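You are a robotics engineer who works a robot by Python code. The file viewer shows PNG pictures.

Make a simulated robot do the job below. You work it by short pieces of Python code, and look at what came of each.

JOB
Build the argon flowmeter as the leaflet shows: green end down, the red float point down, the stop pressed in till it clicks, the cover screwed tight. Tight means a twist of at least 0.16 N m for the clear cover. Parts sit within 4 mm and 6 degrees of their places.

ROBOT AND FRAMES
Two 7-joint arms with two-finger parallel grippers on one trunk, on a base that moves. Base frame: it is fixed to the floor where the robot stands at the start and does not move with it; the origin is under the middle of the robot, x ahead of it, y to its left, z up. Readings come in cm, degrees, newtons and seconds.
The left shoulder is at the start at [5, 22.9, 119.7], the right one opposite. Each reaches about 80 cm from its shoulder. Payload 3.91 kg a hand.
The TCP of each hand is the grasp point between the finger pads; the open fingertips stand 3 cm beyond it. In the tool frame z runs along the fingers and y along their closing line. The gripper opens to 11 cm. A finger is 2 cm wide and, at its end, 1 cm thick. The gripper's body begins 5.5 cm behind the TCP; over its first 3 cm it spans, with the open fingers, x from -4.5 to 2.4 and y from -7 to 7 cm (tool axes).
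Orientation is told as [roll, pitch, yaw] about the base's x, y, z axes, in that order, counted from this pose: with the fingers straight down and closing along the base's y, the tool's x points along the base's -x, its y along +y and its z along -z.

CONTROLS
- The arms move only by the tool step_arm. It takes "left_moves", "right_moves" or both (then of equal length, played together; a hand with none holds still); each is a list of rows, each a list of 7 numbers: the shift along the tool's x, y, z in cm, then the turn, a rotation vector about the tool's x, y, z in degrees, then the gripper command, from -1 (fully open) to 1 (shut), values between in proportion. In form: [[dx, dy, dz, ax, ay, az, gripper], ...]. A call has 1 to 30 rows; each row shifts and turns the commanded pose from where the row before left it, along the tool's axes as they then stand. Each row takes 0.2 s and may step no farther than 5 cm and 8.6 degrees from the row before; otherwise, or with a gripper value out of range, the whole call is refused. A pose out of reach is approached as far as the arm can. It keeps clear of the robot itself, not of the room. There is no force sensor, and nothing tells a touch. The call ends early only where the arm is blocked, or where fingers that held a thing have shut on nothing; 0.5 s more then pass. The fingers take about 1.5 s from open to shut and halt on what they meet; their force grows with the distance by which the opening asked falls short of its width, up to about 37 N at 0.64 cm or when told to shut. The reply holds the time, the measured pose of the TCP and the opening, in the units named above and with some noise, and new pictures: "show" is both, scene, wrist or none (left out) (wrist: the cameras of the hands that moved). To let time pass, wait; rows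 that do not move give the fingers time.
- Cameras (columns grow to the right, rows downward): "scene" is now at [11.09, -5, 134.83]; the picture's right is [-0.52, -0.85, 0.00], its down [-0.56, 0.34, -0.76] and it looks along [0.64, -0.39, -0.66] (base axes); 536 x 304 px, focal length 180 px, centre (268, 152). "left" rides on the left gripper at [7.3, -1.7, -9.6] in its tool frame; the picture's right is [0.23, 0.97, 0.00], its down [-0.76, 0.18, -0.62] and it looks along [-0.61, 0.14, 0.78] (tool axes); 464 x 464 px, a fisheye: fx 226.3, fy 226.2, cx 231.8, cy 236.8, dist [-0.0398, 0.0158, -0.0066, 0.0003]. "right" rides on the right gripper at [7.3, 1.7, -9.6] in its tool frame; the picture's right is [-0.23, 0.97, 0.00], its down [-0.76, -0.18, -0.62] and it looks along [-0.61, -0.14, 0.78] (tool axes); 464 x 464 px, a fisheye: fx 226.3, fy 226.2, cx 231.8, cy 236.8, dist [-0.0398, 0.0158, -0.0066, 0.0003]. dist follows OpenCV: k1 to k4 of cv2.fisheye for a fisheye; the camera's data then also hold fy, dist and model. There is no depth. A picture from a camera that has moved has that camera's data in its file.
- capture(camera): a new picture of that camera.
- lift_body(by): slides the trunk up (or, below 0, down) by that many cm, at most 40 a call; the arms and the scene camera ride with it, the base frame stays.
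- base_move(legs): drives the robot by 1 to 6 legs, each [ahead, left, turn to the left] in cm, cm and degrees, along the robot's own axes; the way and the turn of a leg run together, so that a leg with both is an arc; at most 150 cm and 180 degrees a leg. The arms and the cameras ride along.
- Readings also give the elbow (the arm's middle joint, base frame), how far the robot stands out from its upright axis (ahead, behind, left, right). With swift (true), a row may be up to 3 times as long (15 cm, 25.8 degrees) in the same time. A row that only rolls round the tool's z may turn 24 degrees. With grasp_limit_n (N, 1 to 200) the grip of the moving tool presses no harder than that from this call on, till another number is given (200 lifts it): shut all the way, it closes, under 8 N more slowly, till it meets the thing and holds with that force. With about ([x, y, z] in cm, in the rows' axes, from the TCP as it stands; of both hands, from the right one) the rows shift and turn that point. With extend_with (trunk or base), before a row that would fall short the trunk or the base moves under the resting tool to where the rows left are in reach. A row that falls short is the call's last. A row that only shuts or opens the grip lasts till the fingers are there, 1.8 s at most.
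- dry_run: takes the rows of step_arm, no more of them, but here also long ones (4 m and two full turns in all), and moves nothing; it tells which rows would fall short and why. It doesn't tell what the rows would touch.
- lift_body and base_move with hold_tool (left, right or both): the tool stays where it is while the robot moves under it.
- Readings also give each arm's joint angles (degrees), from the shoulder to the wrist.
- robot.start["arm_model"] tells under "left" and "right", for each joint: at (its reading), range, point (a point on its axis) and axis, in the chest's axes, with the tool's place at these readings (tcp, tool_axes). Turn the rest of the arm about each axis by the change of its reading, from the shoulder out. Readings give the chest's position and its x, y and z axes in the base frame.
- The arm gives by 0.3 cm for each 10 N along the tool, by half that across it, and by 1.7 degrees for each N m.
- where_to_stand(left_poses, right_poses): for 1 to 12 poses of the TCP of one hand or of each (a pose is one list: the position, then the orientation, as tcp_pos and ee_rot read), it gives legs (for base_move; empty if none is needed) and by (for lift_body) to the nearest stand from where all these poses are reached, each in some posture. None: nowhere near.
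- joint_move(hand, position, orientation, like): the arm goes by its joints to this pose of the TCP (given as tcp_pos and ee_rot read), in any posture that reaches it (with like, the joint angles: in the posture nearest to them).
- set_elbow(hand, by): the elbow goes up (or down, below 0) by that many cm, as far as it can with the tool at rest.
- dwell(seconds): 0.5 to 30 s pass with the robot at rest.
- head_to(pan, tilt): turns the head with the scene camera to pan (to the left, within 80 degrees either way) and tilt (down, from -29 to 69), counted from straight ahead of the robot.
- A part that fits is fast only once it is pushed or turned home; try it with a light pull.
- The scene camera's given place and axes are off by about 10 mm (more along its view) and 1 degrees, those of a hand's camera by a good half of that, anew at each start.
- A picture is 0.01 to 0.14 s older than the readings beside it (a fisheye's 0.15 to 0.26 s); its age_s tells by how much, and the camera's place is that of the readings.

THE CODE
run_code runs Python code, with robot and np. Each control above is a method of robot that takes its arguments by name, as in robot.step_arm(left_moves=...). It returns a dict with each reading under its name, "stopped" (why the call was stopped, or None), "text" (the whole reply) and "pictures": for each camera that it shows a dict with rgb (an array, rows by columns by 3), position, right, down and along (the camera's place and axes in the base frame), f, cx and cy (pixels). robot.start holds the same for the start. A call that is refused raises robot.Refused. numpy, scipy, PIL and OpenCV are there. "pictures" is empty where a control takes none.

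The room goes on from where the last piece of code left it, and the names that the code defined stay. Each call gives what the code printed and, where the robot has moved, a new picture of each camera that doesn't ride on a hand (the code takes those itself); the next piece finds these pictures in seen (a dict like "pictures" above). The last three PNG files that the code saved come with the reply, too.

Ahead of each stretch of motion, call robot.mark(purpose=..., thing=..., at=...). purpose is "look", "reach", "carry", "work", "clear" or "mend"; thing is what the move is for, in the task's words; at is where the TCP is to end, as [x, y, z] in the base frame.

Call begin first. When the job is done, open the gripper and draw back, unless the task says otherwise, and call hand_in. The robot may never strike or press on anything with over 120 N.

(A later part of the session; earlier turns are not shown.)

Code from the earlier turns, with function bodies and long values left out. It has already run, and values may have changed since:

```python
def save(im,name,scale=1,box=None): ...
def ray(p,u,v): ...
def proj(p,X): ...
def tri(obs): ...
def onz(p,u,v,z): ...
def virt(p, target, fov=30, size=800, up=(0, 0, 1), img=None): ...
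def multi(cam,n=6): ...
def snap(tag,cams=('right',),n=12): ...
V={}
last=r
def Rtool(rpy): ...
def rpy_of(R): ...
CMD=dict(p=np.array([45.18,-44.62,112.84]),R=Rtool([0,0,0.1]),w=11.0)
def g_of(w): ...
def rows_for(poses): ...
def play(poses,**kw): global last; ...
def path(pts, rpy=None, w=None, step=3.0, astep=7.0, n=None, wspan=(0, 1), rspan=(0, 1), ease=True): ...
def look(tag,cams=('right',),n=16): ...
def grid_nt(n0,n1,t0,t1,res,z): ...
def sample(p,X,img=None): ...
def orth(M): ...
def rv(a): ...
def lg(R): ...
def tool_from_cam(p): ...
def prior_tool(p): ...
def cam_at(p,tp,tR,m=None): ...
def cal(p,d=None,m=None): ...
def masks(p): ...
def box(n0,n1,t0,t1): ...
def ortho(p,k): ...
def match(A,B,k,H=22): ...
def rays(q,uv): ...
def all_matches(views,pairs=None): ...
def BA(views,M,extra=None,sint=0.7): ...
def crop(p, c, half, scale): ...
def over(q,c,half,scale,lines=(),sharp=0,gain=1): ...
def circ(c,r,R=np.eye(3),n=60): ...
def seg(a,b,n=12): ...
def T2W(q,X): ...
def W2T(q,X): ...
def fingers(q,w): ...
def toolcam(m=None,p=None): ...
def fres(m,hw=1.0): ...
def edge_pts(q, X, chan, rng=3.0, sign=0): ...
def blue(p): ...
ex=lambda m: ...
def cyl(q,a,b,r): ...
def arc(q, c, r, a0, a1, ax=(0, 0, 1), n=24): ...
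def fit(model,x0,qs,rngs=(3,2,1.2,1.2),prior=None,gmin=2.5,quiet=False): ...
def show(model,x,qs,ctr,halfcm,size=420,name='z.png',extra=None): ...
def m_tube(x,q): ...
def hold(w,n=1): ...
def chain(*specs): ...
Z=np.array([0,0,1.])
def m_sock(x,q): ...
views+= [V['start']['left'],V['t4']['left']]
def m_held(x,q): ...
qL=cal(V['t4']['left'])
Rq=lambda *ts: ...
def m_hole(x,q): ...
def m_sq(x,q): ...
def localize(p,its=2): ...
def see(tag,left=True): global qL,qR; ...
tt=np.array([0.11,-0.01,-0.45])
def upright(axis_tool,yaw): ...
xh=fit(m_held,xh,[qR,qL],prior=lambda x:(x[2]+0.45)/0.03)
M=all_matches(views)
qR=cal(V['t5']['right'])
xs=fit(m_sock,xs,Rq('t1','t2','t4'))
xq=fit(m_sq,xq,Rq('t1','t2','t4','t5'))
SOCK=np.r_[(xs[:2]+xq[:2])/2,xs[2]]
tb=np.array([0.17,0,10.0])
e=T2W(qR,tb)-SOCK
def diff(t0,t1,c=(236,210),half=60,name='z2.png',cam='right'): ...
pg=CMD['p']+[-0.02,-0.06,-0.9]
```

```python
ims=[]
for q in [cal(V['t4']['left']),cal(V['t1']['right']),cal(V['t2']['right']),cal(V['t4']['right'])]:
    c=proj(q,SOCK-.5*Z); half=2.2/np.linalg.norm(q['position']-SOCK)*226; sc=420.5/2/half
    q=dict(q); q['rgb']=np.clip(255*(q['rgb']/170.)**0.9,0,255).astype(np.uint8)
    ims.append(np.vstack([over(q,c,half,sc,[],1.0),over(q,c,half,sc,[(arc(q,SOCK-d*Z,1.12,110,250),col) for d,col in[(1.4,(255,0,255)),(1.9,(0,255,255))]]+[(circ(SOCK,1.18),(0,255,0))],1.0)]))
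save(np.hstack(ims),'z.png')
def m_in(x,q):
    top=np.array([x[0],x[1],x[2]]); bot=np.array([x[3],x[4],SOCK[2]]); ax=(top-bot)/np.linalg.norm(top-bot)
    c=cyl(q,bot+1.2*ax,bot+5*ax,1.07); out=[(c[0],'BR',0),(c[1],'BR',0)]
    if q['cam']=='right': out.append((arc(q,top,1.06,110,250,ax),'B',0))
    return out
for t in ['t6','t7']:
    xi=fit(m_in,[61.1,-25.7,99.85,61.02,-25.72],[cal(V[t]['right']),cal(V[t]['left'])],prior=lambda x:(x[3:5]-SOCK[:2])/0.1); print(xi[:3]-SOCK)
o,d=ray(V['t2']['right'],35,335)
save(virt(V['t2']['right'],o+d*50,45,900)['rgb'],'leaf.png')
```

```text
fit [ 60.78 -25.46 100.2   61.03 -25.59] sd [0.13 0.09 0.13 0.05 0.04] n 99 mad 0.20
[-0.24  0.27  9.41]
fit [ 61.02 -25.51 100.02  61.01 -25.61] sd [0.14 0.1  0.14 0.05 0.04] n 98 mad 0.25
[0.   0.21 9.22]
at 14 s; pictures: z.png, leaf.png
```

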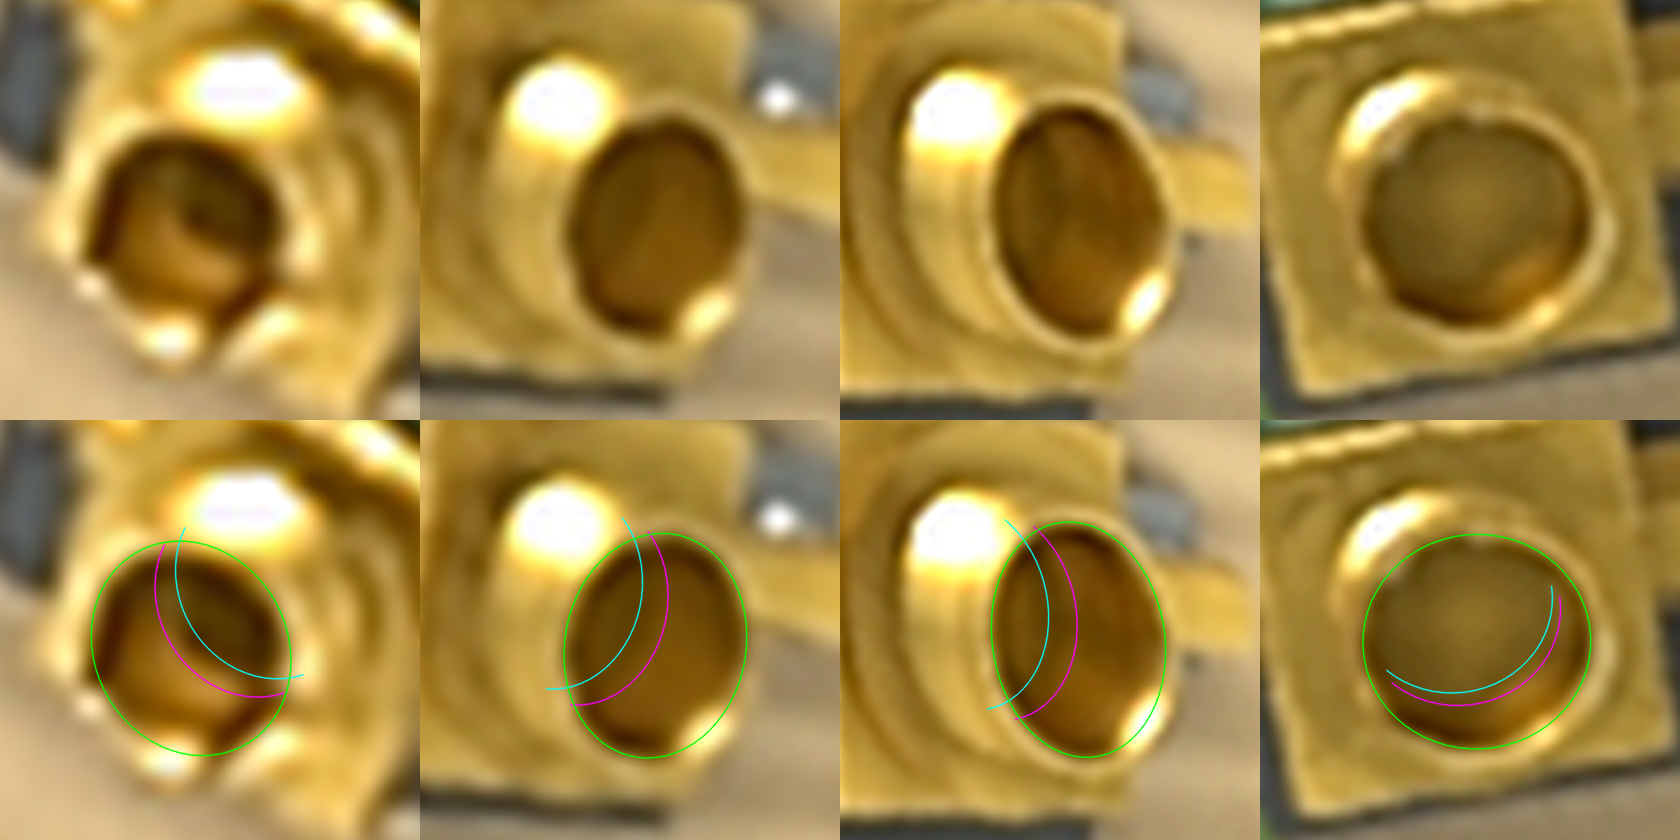

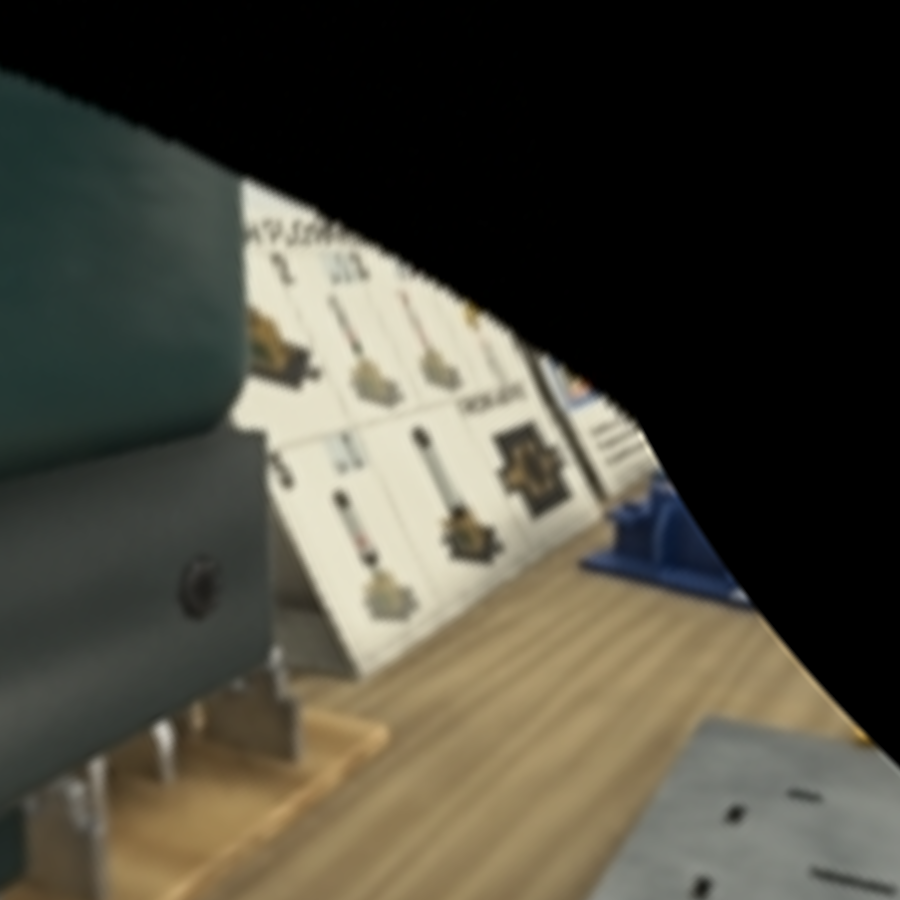

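```python
def mk_peg(ch,zb):
    def m(x,q):
        top=x[:3]; bot=np.array([x[0],x[1],zb]); out=[(arc(q,top,x[3],90,270),ch,0)]
        if np.linalg.norm(q['position'][:2]-x[:2])>5:
            c=cyl(q,bot,top,x[3]); out+=[(c[0][::3],ch,0),(c[1][::3],ch,0)]
        return out
    return m
m_red=mk_peg('RG',86.7); m_yel=mk_peg('YB',86.7)
qs=Rq('b','t1','t2','t3','t4','t5','t6')
xr=fit(m_red,[53.4,-40.4,88.6,0.55],qs); show(m_red,xr,qs,xr[:3]-Z,2.2,size=240)
xy=fit(m_yel,[47.9,-38.1,87.5,1.15],qs); show(m_yel,xy,qs,xy[:3]-.5*Z,2.2,size=240,name='z2.png')
qc=Rq('start','b','t2','t4','t5','t6')
X=tri([(qc[0],471/2,612/2),(qc[1],424/2,489/2),(qc[2],268/2,515/2),(qc[3],151/2,541/2)]); print(X)
def m_cov(x,q):
    top=x[:3]; bot=np.array([x[5],x[6],86.4]); ax=(top-bot)/np.linalg.norm(top-bot)
    c=cyl(q,bot+2.2*ax,top-2*ax,x[4]); k=cyl(q,top-.9*ax,top,x[3])
    return [(arc(q,top,x[3],90,270,ax),'Y',0),(c[0],'BR',0),(c[1],'BR',0),(k[0][::6],'Y',0),(k[1][::6],'Y',0)]
xc=fit(m_cov,np.r_[X[0],1.85,1.75,X[0][:2]],qc); show(m_cov,xc,qc,xc[:3]-5*Z,6.5,size=280,name='z3.png')
```

```text
fit [ 53.46 -40.41  88.06   0.59] sd [0.01 0.01 0.02 0.01] n 238 mad 0.20
fit [ 47.91 -38.12  87.39   1.17] sd [0.01 0.01 0.02 0.01] n 238 mad 0.10
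(array([ 57.02, -50.37,  97.92]), [0.14, 0.06, 0.06, 0.15])
fit [ 56.88 -50.42  98.13   1.74   1.74  56.93 -50.4 ] sd [0.01 0.02 0.02 0.01 0.01 0.02 0.04] n 424 mad 0.39
at 14 s; pictures: z.png, z2.png, z3.png
```

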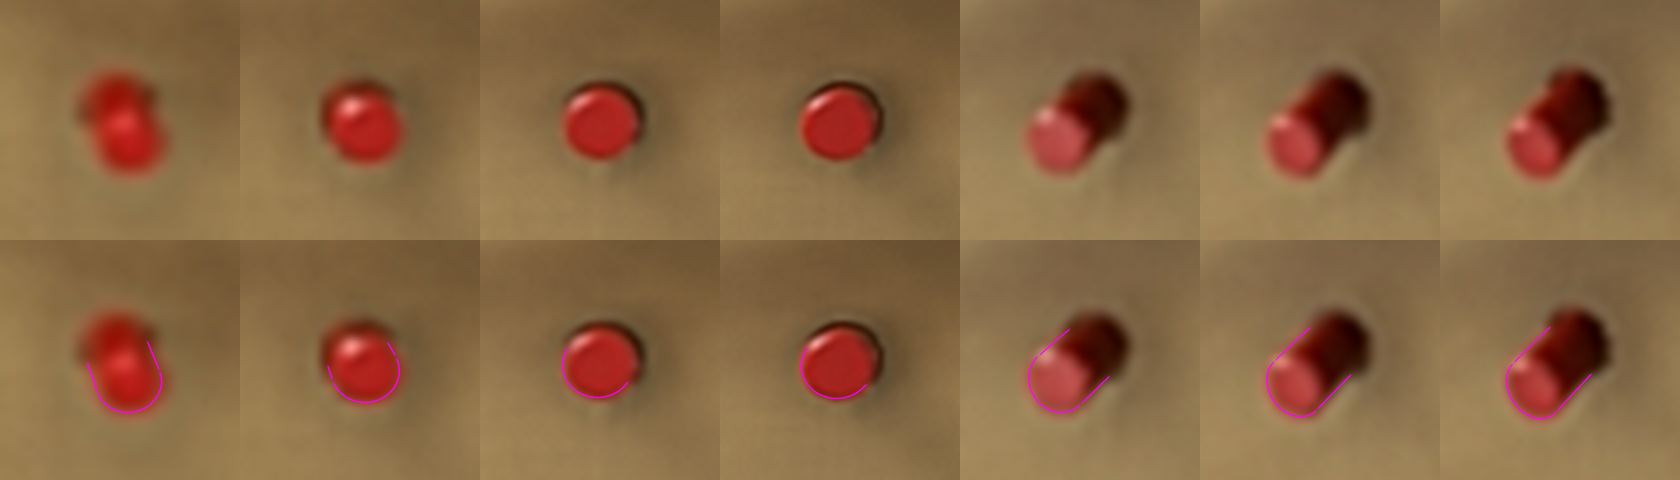

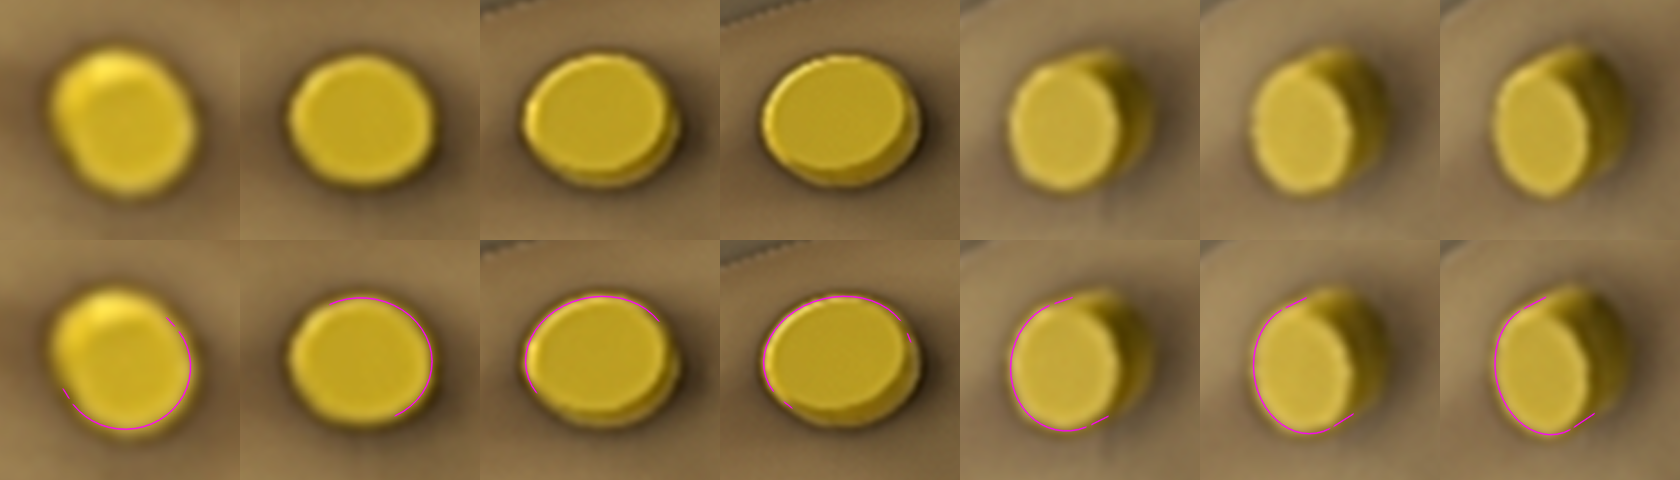

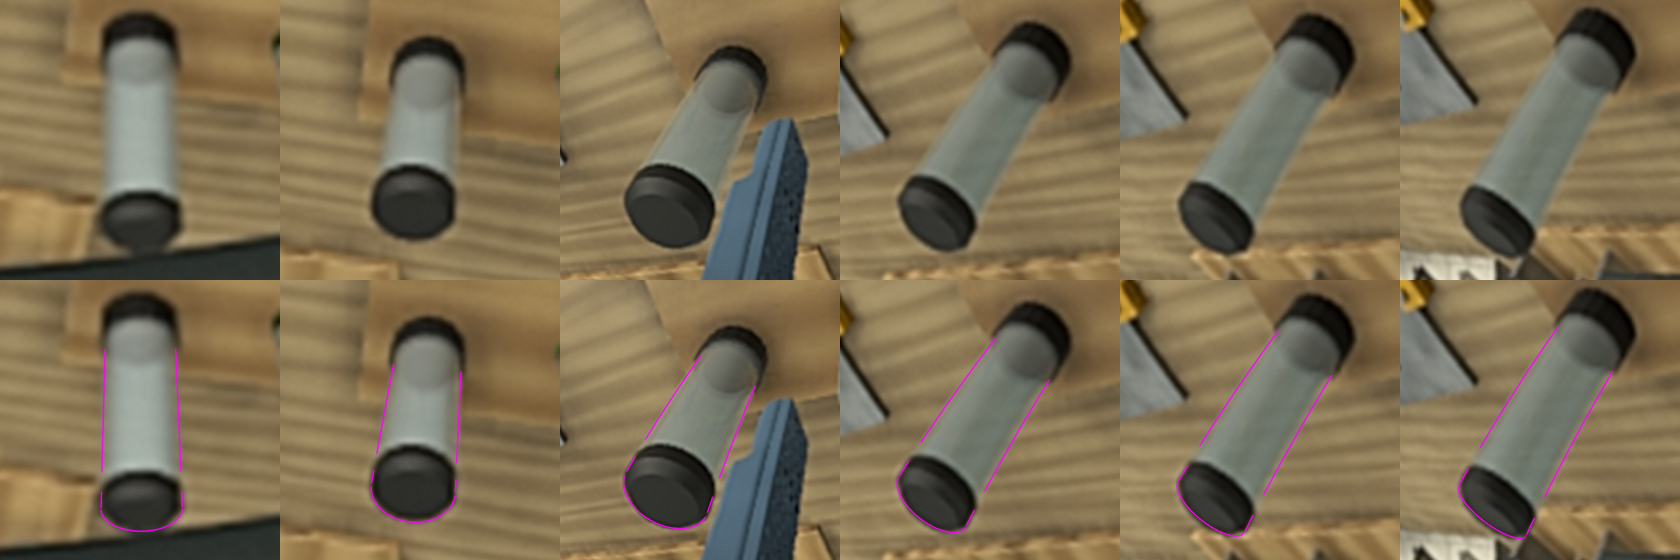

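```python
CMD.update(p=pg.copy(),R=Rtool([-0.13,-0.13,-23.43]))
robot.mark(purpose='clear',thing='tube with the green end',at=[61.15,-25.75,103.3])
p0=CMD['p'].copy()
ps=chain(([p0+0.5*Z],dict(n=2)))
ps+=[(ps[-1][0],ps[-1][1],3.4)]
play(ps)
robot.mark(purpose='reach',thing='red float',at=[53.46,-40.41,90.0])
p0=CMD['p'].copy()
ps=chain(([[p0[0],p0[1],103.3]],dict(n=3,ease=False)),([[p0[0],p0[1],107],[53.46,-40.41,106],[53.46,-40.41,92.2]],dict(rpy=[0,0,-45],w=3.0,step=3.2,rspan=(0,.8))))
play(ps)
see('f1')
save(qR['rgb'],'r.png',2)
xr=fit(m_red,xr,Rq('t1','t2','t3','t4','t5','t6','f1'))
print(W2T(qR,xr[:3]))
show(m_red,xr,[qR],xr[:3],3.5,size=600,extra=lambda q:fingers(q,q['w']))
show(lambda x,q:[],0,[qL],SOCK+4.5*Z,5,size=600,name='z2.png',extra=lambda q:cyl(q,SOCK,SOCK+9.0*Z,1.07))
```

```text
t 14.9 stop None cmd [ 61.15 -25.74  99.06] [ -0.13  -0.13 -23.43] err [ 0.15  0.08 -0.15] [ 0.13 -0.07 -0.27] w 3.46 j [68.4, 51.8, -65.1, 102.9, -101.5, 100.1, -109.1]
t 18.2 stop None cmd [ 53.46 -40.41  92.2 ] [  0.   0. -45.] err [ 0.11 -0.18 -0.23] [0.4 0.1 0.1] w 3.15 j [57.0, 80.3, -69.8, 109.2, -99.1, 79.7, -106.3]
loc f1 right [ 53.43 -40.49  92.26] [  0.4   -0.07 -44.9 ] d [-0.07  0.11  0.33 -0.06 -0.07  0.04] n 336 med 1.24 sd [0.01 0.01 0.01 0.02 0.01 0.01]
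loc f1 left [ 50.11  -4.89 120.65] [-0.01 -0.01  0.22] d [-0.05 -0.02 -0.07 -0.05  0.05 -0.04] n 255 med 0.88 sd [0.02 0.02 0.02 0.02 0.02 0.02]
fit [ 53.45 -40.41  88.06   0.6 ] sd [0.01 0.01 0.02 0.01] n 236 mad 0.20
[0.05 0.04 4.2 ]
at 18 s; pictures: scene, r.png, z.png, z2.png
```

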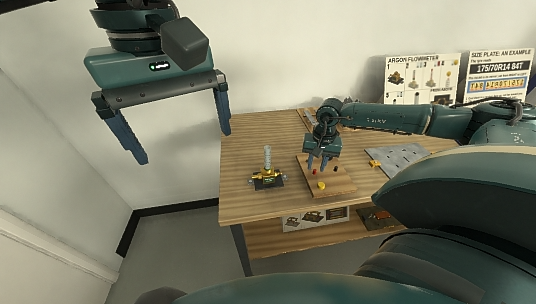

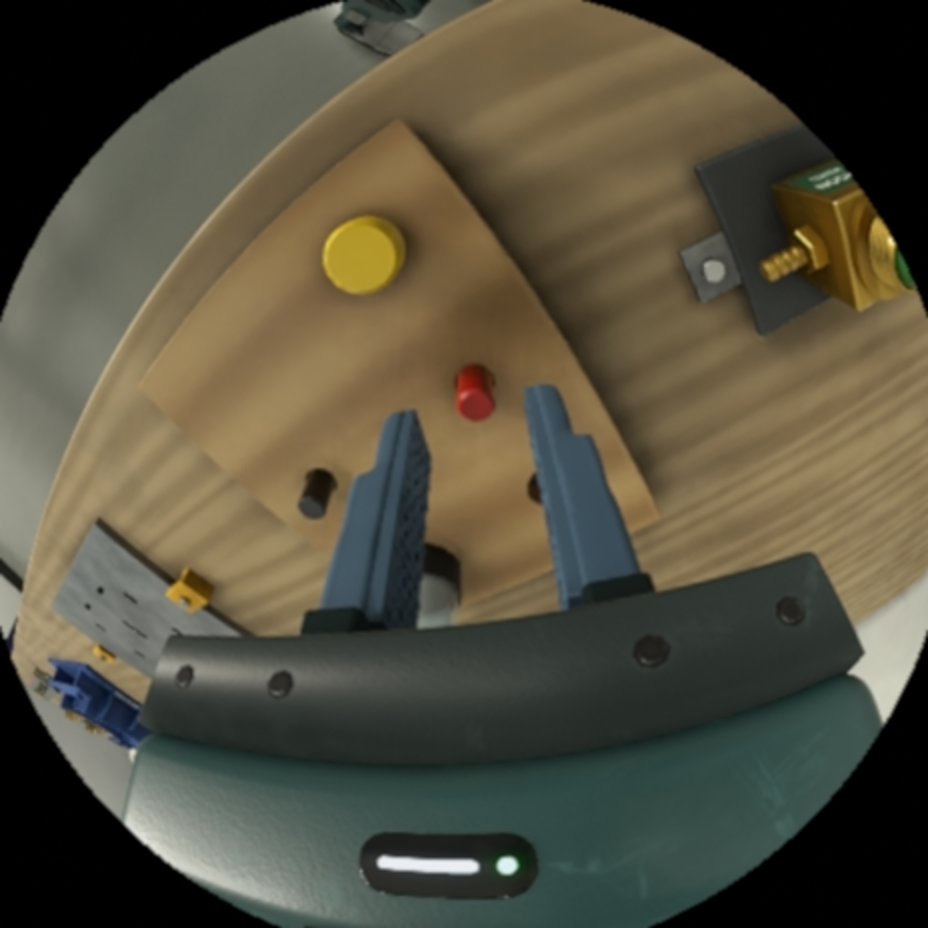

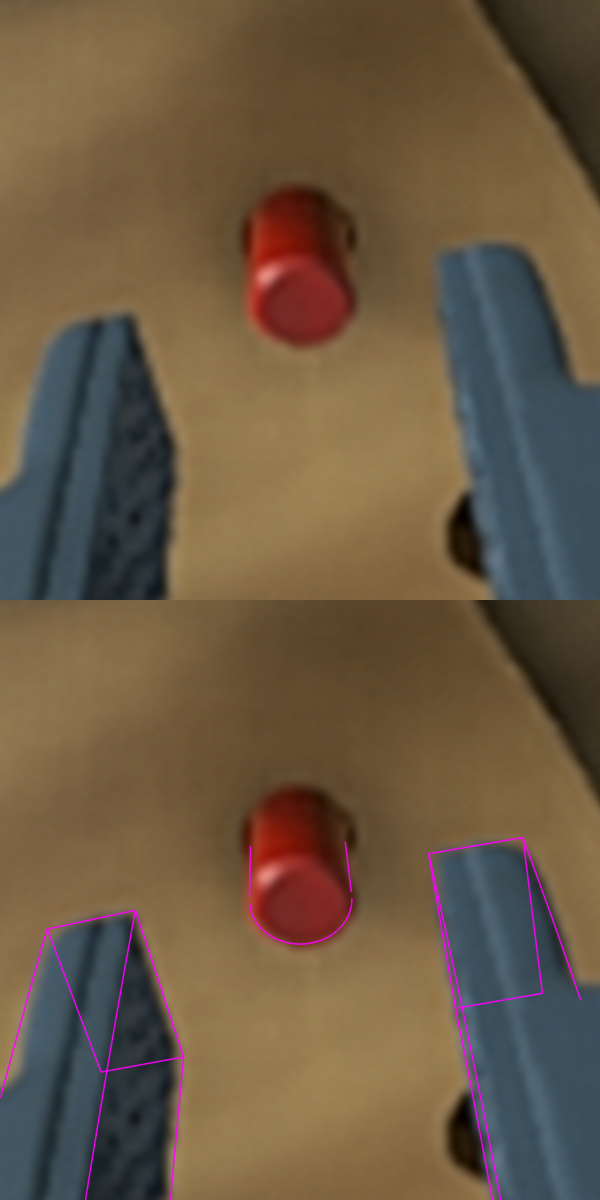

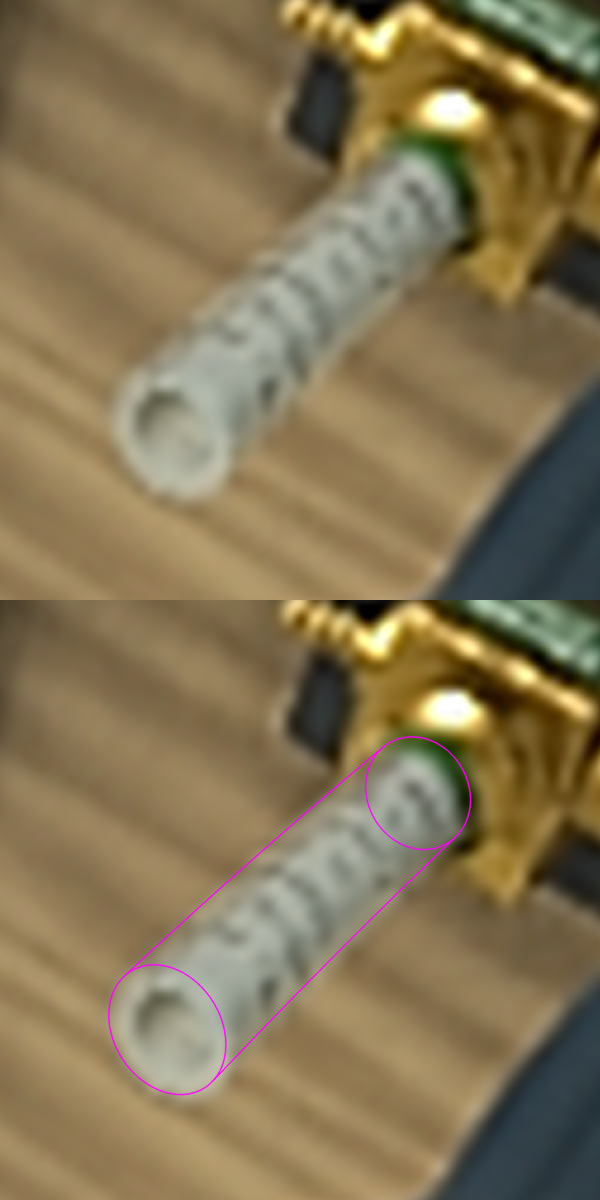

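```python
ps=path([[53.46,-40.41,90.05]],rpy=[0,0,-45],w=2.4,n=3)
ps+=[(ps[-1][0],ps[-1][1],0.0)]
play(ps,grasp_limit_n=14)
see('f2')
print(W2T(qR,xr[:3]))
show(m_red,xr,[qR],xr[:3],3.5,size=600,extra=lambda q:fingers(q,q['w']))
```

```text
t 20.6 stop None cmd [ 53.46 -40.41  90.05] [  0.   0. -45.] err [-0.07 -0.01 -0.26] [ 0.   0.1 -0.3] w 1.14 j [55.0, 78.9, -71.0, 107.8, -101.0, 77.2, -105.7]
loc f2 right [ 53.55 -40.31  89.68] [  0.1   -0.09 -45.18] d [ 0.12  0.09 -0.1  -0.05 -0.13  0.12] n 283 med 1.42 sd [0.01 0.01 0.01 0.02 0.02 0.01]
loc f2 left [ 50.08  -4.86 120.64] [-0.03 -0.03  0.23] d [-0.05 -0.03 -0.08 -0.05  0.03 -0.04] n 251 med 0.96 sd [0.02 0.02 0.02 0.02 0.02 0.02]
[ 0.01 -0.14  1.62]
at 21 s; pictures: scene, z.png
```

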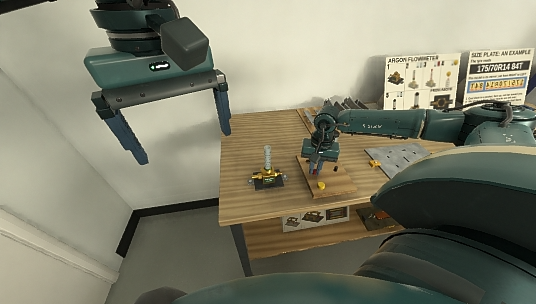

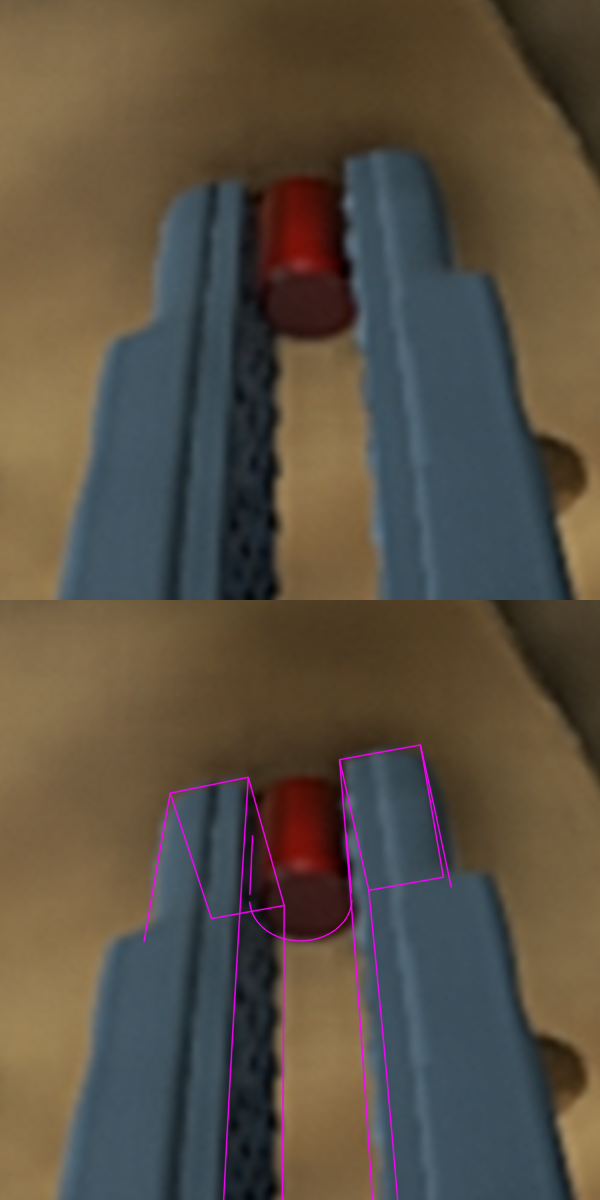

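```python
robot.mark(purpose='carry',thing='red float',at=[61.05,-25.68,103.3])
p0=CMD['p'].copy()+[-0.05,-0.05,0]
ps=chain(([p0+2.4*Z],dict(n=3,ease=False)),([p0+15*Z,[57.0,-35,107.5],[59.9,-28.6,106.6]],dict(step=3.2,rpy=[0,0,-23.5],rspan=(.2,1))))
play(ps)
see('f3')
save(qR['rgb'],'r.png',2)
def m_top(x,q):
    top=x[:3]; bot=np.array([x[3],x[4],SOCK[2]]); ax=(top-bot)/np.linalg.norm(top-bot)
    c=cyl(q,bot+1.2*ax,top,1.07)
    return [(c[0],'BR',0),(c[1],'BR',0),(arc(q,top,1.07,90,270,ax),'B',0)]
qq=[qR,cal(V['f1']['left']),cal(V['f2']['left'])]
xtop=fit(m_top,[61.05,-25.68,99.8,61.02,-25.72],qq,prior=lambda x:(x[3:5]-SOCK[:2])/0.1)
show(m_top,xtop,[qR,qL],xtop[:3],6,size=700)
```

```text
t 23.7 stop None cmd [ 59.9 -28.6 106.6] [  0.    0.  -23.5] err [ 0.3   0.19 -0.21] [-0.3  0.3  0.1] w 1.14 j [81.2, 56.8, -68.2, 103.4, -91.1, 105.5, -110.7]
loc f3 right [ 60.07 -28.73 106.3 ] [ -0.19   0.34 -24.  ] d [-0.12 -0.27 -0.09  0.12 -0.02 -0.52] n 666 med 1.22 sd [0.   0.01 0.   0.01 0.01 0.  ]
loc f3 left [ 50.08  -4.88 120.63] [ 0.   -0.05  0.2 ] d [-0.06 -0.02 -0.07 -0.04  0.02 -0.06] n 228 med 0.87 sd [0.02 0.02 0.03 0.02 0.02 0.02]
fit [ 61.11 -25.7   99.72  61.06 -25.71] sd [0.02 0.01 0.04 0.05 0.02] n 190 mad 0.19
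at 24 s; pictures: scene, r.png, z.png
```

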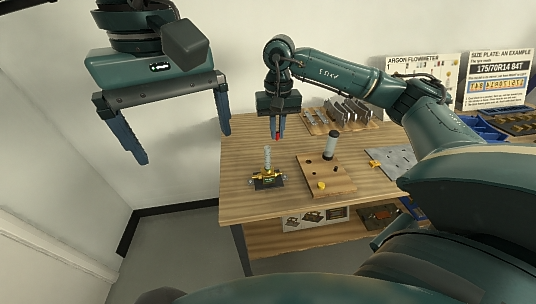

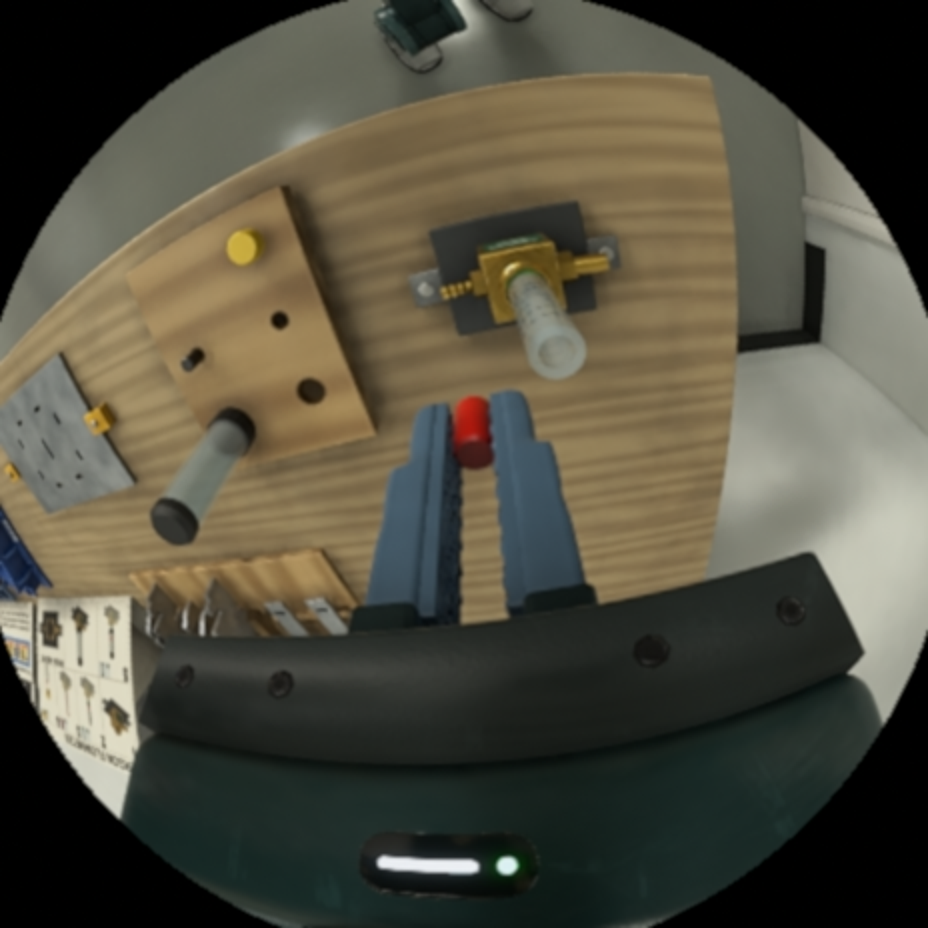

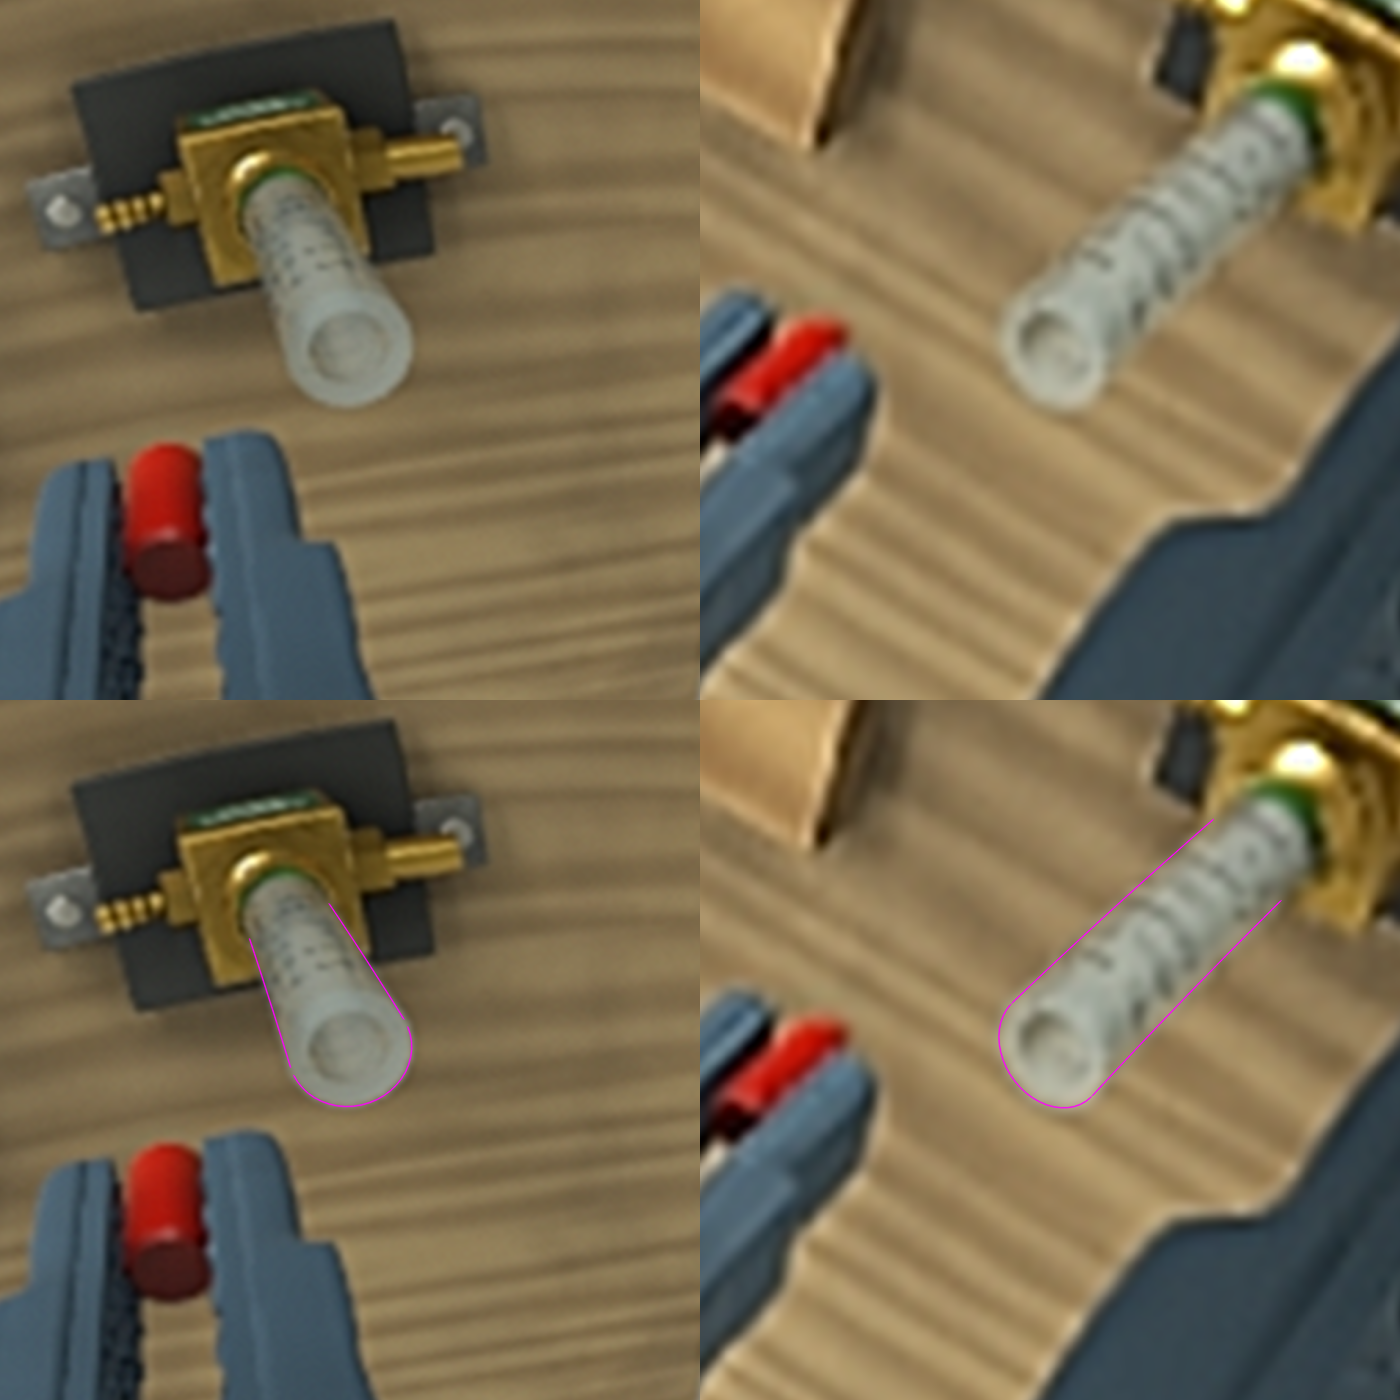

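```python
def m_fl(x,q):
    top=T2W(qR,x[:3]); bot=T2W(qR,x[3:6]); ax=(top-bot)/np.linalg.norm(top-bot); r=x[6]
    c=cyl(q,bot,top,r); out=[(arc(q,bot,r,-80,80,ax),'RG',0)]
    if q['cam']=='right': out+=[(c[0],'RG',0),(c[1][:10],'RG',0),(arc(q,top,r,110,250,ax),'G',0)]
    return out
xf=fit(m_fl,[0.01,0,1.62,0.01,0,3.7,0.58],[qR],prior=lambda x:np.r_[(x[2]-1.62)/0.01,(x[3]-x[0])/0.02])
ims=[]
for q in(qR,qL):
    cc=T2W(qR,[0,0,3]); c=proj(q,cc); half=2.5/np.linalg.norm(q['position']-cc)*226; sc=550.5/2/half
    ims.append(np.vstack([over(q,c,half,sc,[],.7),over(q,c,half,sc,cyl(q,T2W(qR,xf[:3]),T2W(qR,xf[3:6]),xf[6])+[(T2W(qR,seg(xf[3:6],xf[3:6]+[0,0,1.0])),(0,255,255))]+fingers(qR,1.14)[::4],.7)]))
sv=multi('scene',16); a=crop(sv,(277.5,134),12,550.5/24); ims.append(np.vstack([a,a]))
save(np.hstack(ims),'z.png')
save(sv['rgb'],'leaf.png',10,(375,45,475,125))
diff('f2','f3',(236,215),30)
```

```text
fit [-0.07 -0.13  1.62 -0.07 -0.1   4.06  0.54] sd [0.02 0.02 0.01 0.02 0.01 0.05 0.01] n 78 mad 0.19
at 24 s; pictures: z.png, leaf.png, z2.png
```

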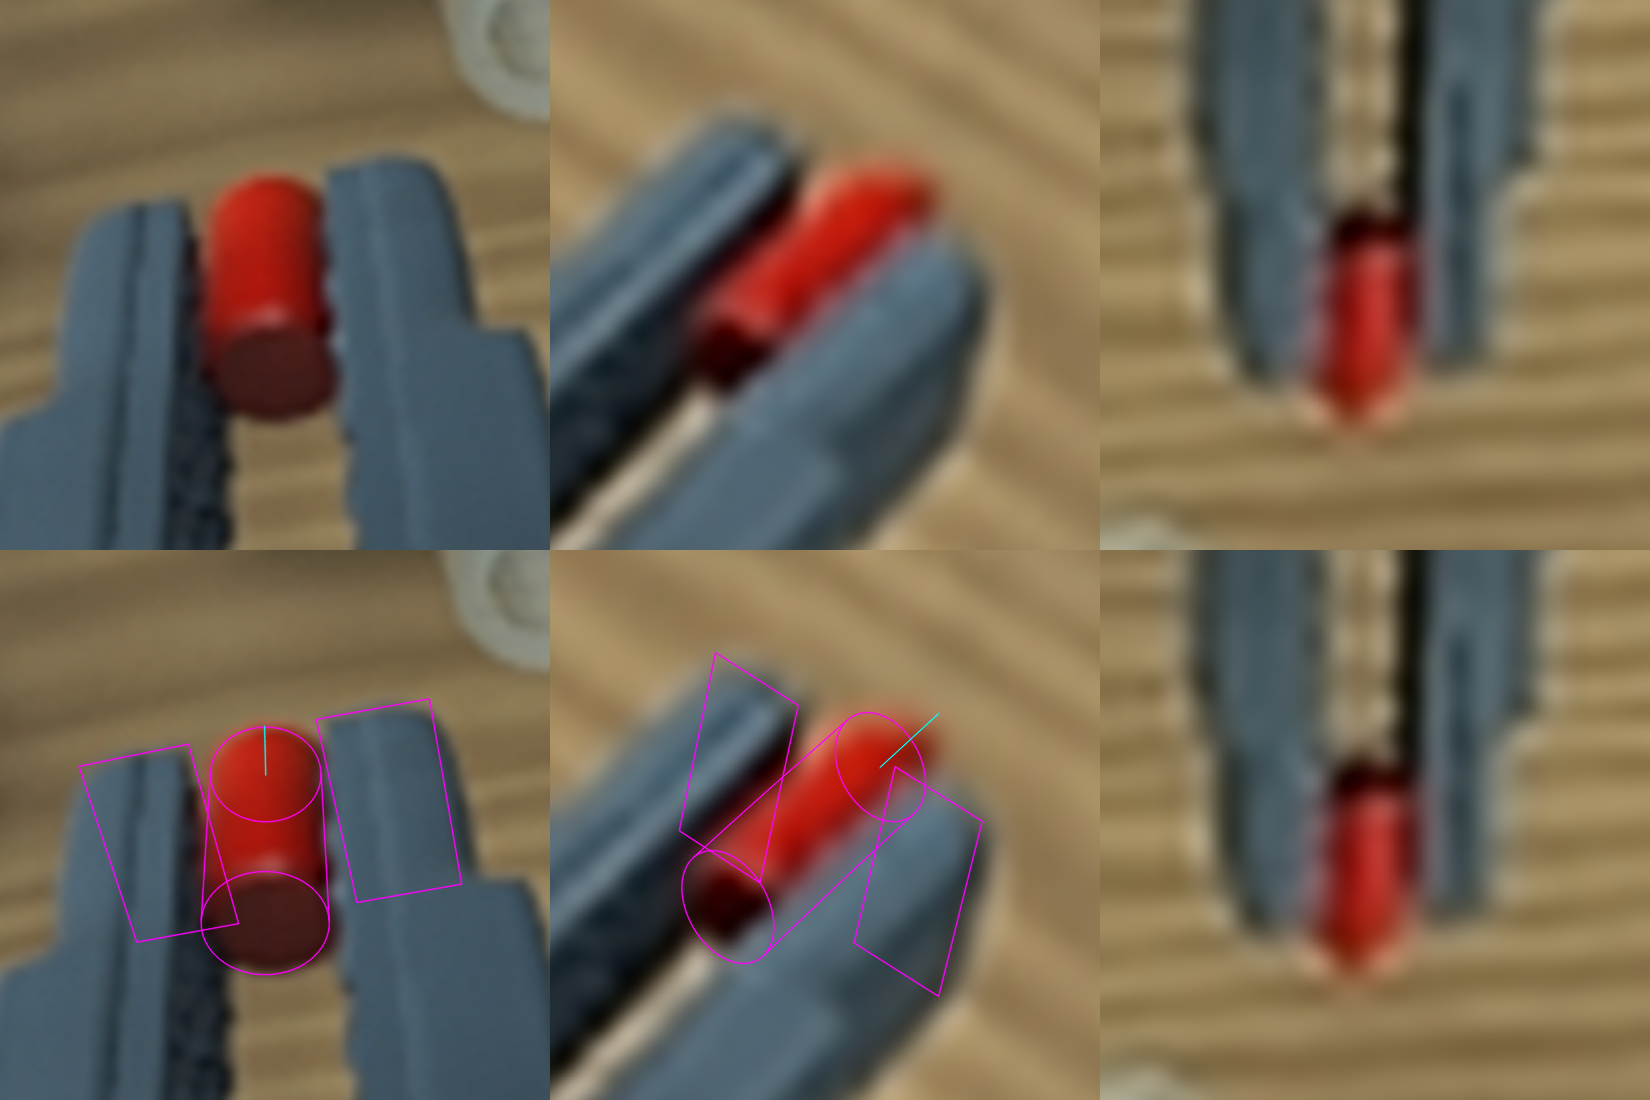

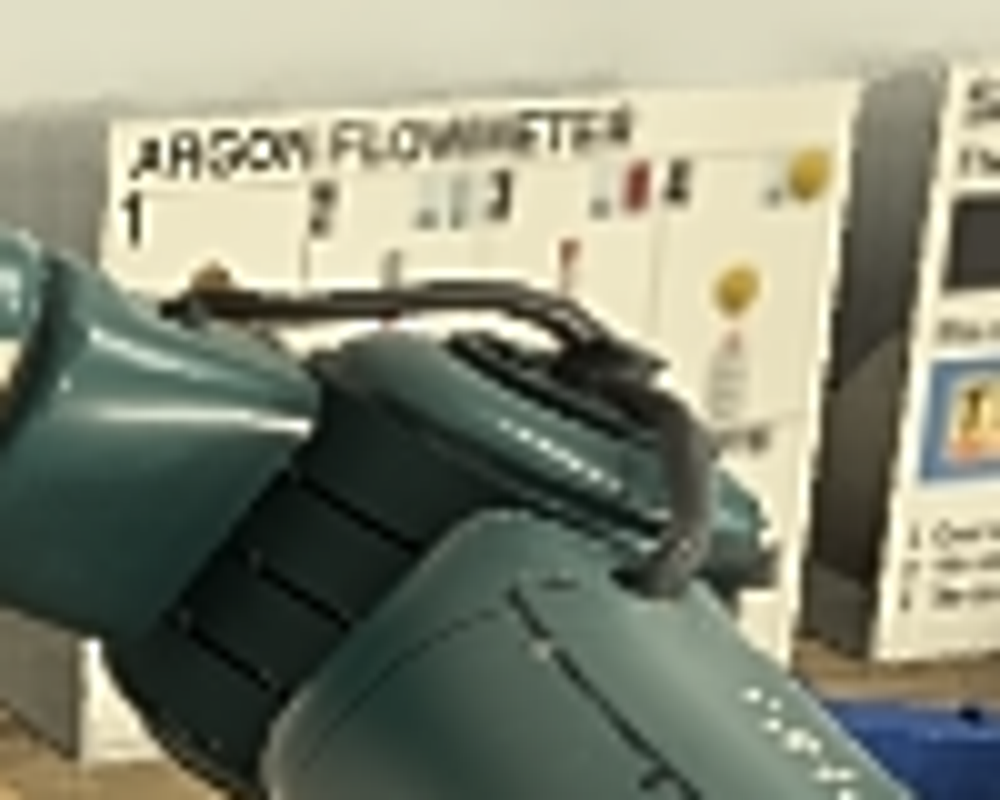

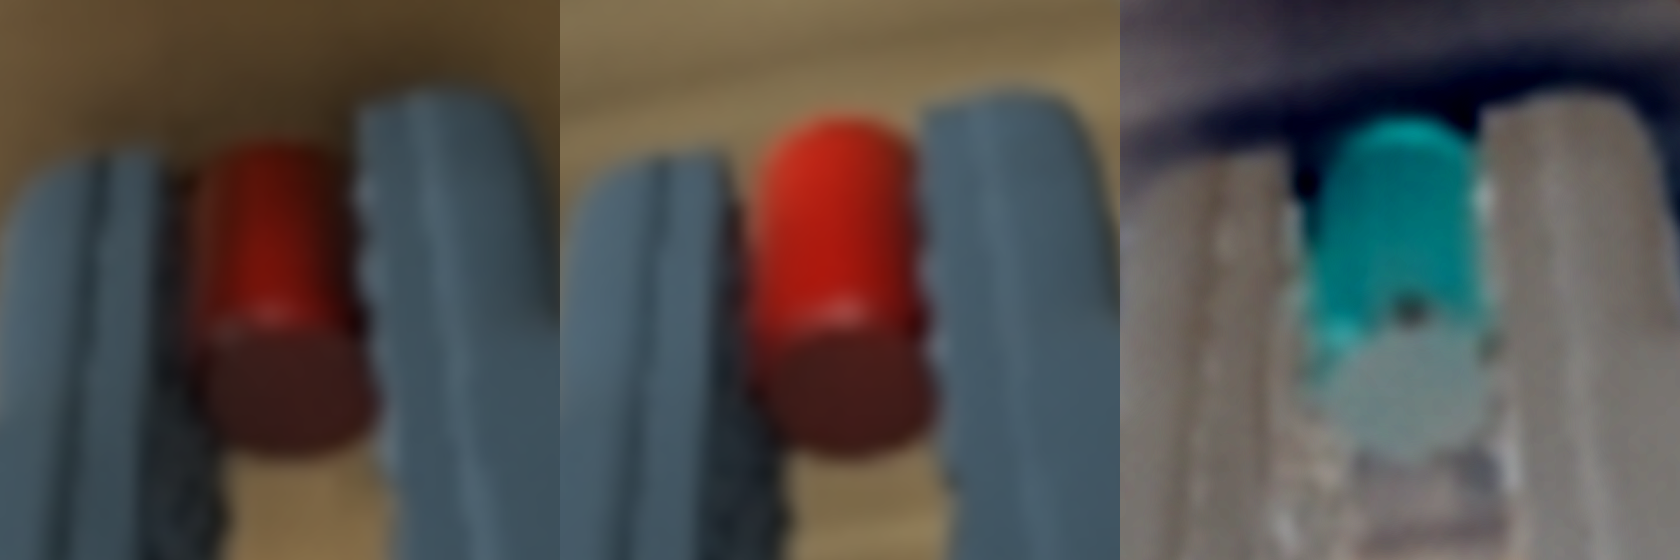

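```python
TOP=xtop[:3].copy(); ft=np.array([-0.02,-0.05,4.8])
Rg=Rtool([0,0,-24]); pg=TOP+0.35*Z-Rg@ft
play(path([pg+1.2*Z,pg],rpy=[0,0,-24],n=4))
see('f4')
print('tip-top',T2W(qR,ft)-TOP)
show(m_top,xtop,[qR,qL],TOP+Z,3.5,size=600,extra=lambda q:[circ(TOP,.68),(circ(T2W(qR,ft*[1,1,0]+[0,0,W2T(qR,TOP)[2]]),.57),(0,255,255))])
```

```text
t 24.8 stop None cmd [ 61.11 -25.64 104.87] [  0.   0. -24.] err [-0.03  0.1   0.18] [ 0.1 -0.2  0.5] w 1.14 j [80.2, 52.4, -69.2, 102.9, -93.2, 103.8, -107.3]
loc f4 right [ 61.05 -25.62 105.37] [  0.12  -0.19 -23.59] d [-0.03 -0.13  0.35 -0.01 -0.02  0.01] n 626 med 1.26 sd [0.   0.01 0.   0.01 0.01 0.  ]
loc f4 left [ 50.11  -4.88 120.65] [ 0.01 -0.02  0.24] d [-0.06 -0.01 -0.06 -0.03  0.04 -0.03] n 234 med 1.00 sd [0.02 0.02 0.03 0.02 0.02 0.02]
tip-top [-0.04  0.03  0.85]
at 25 s; pictures: scene, z.png
```

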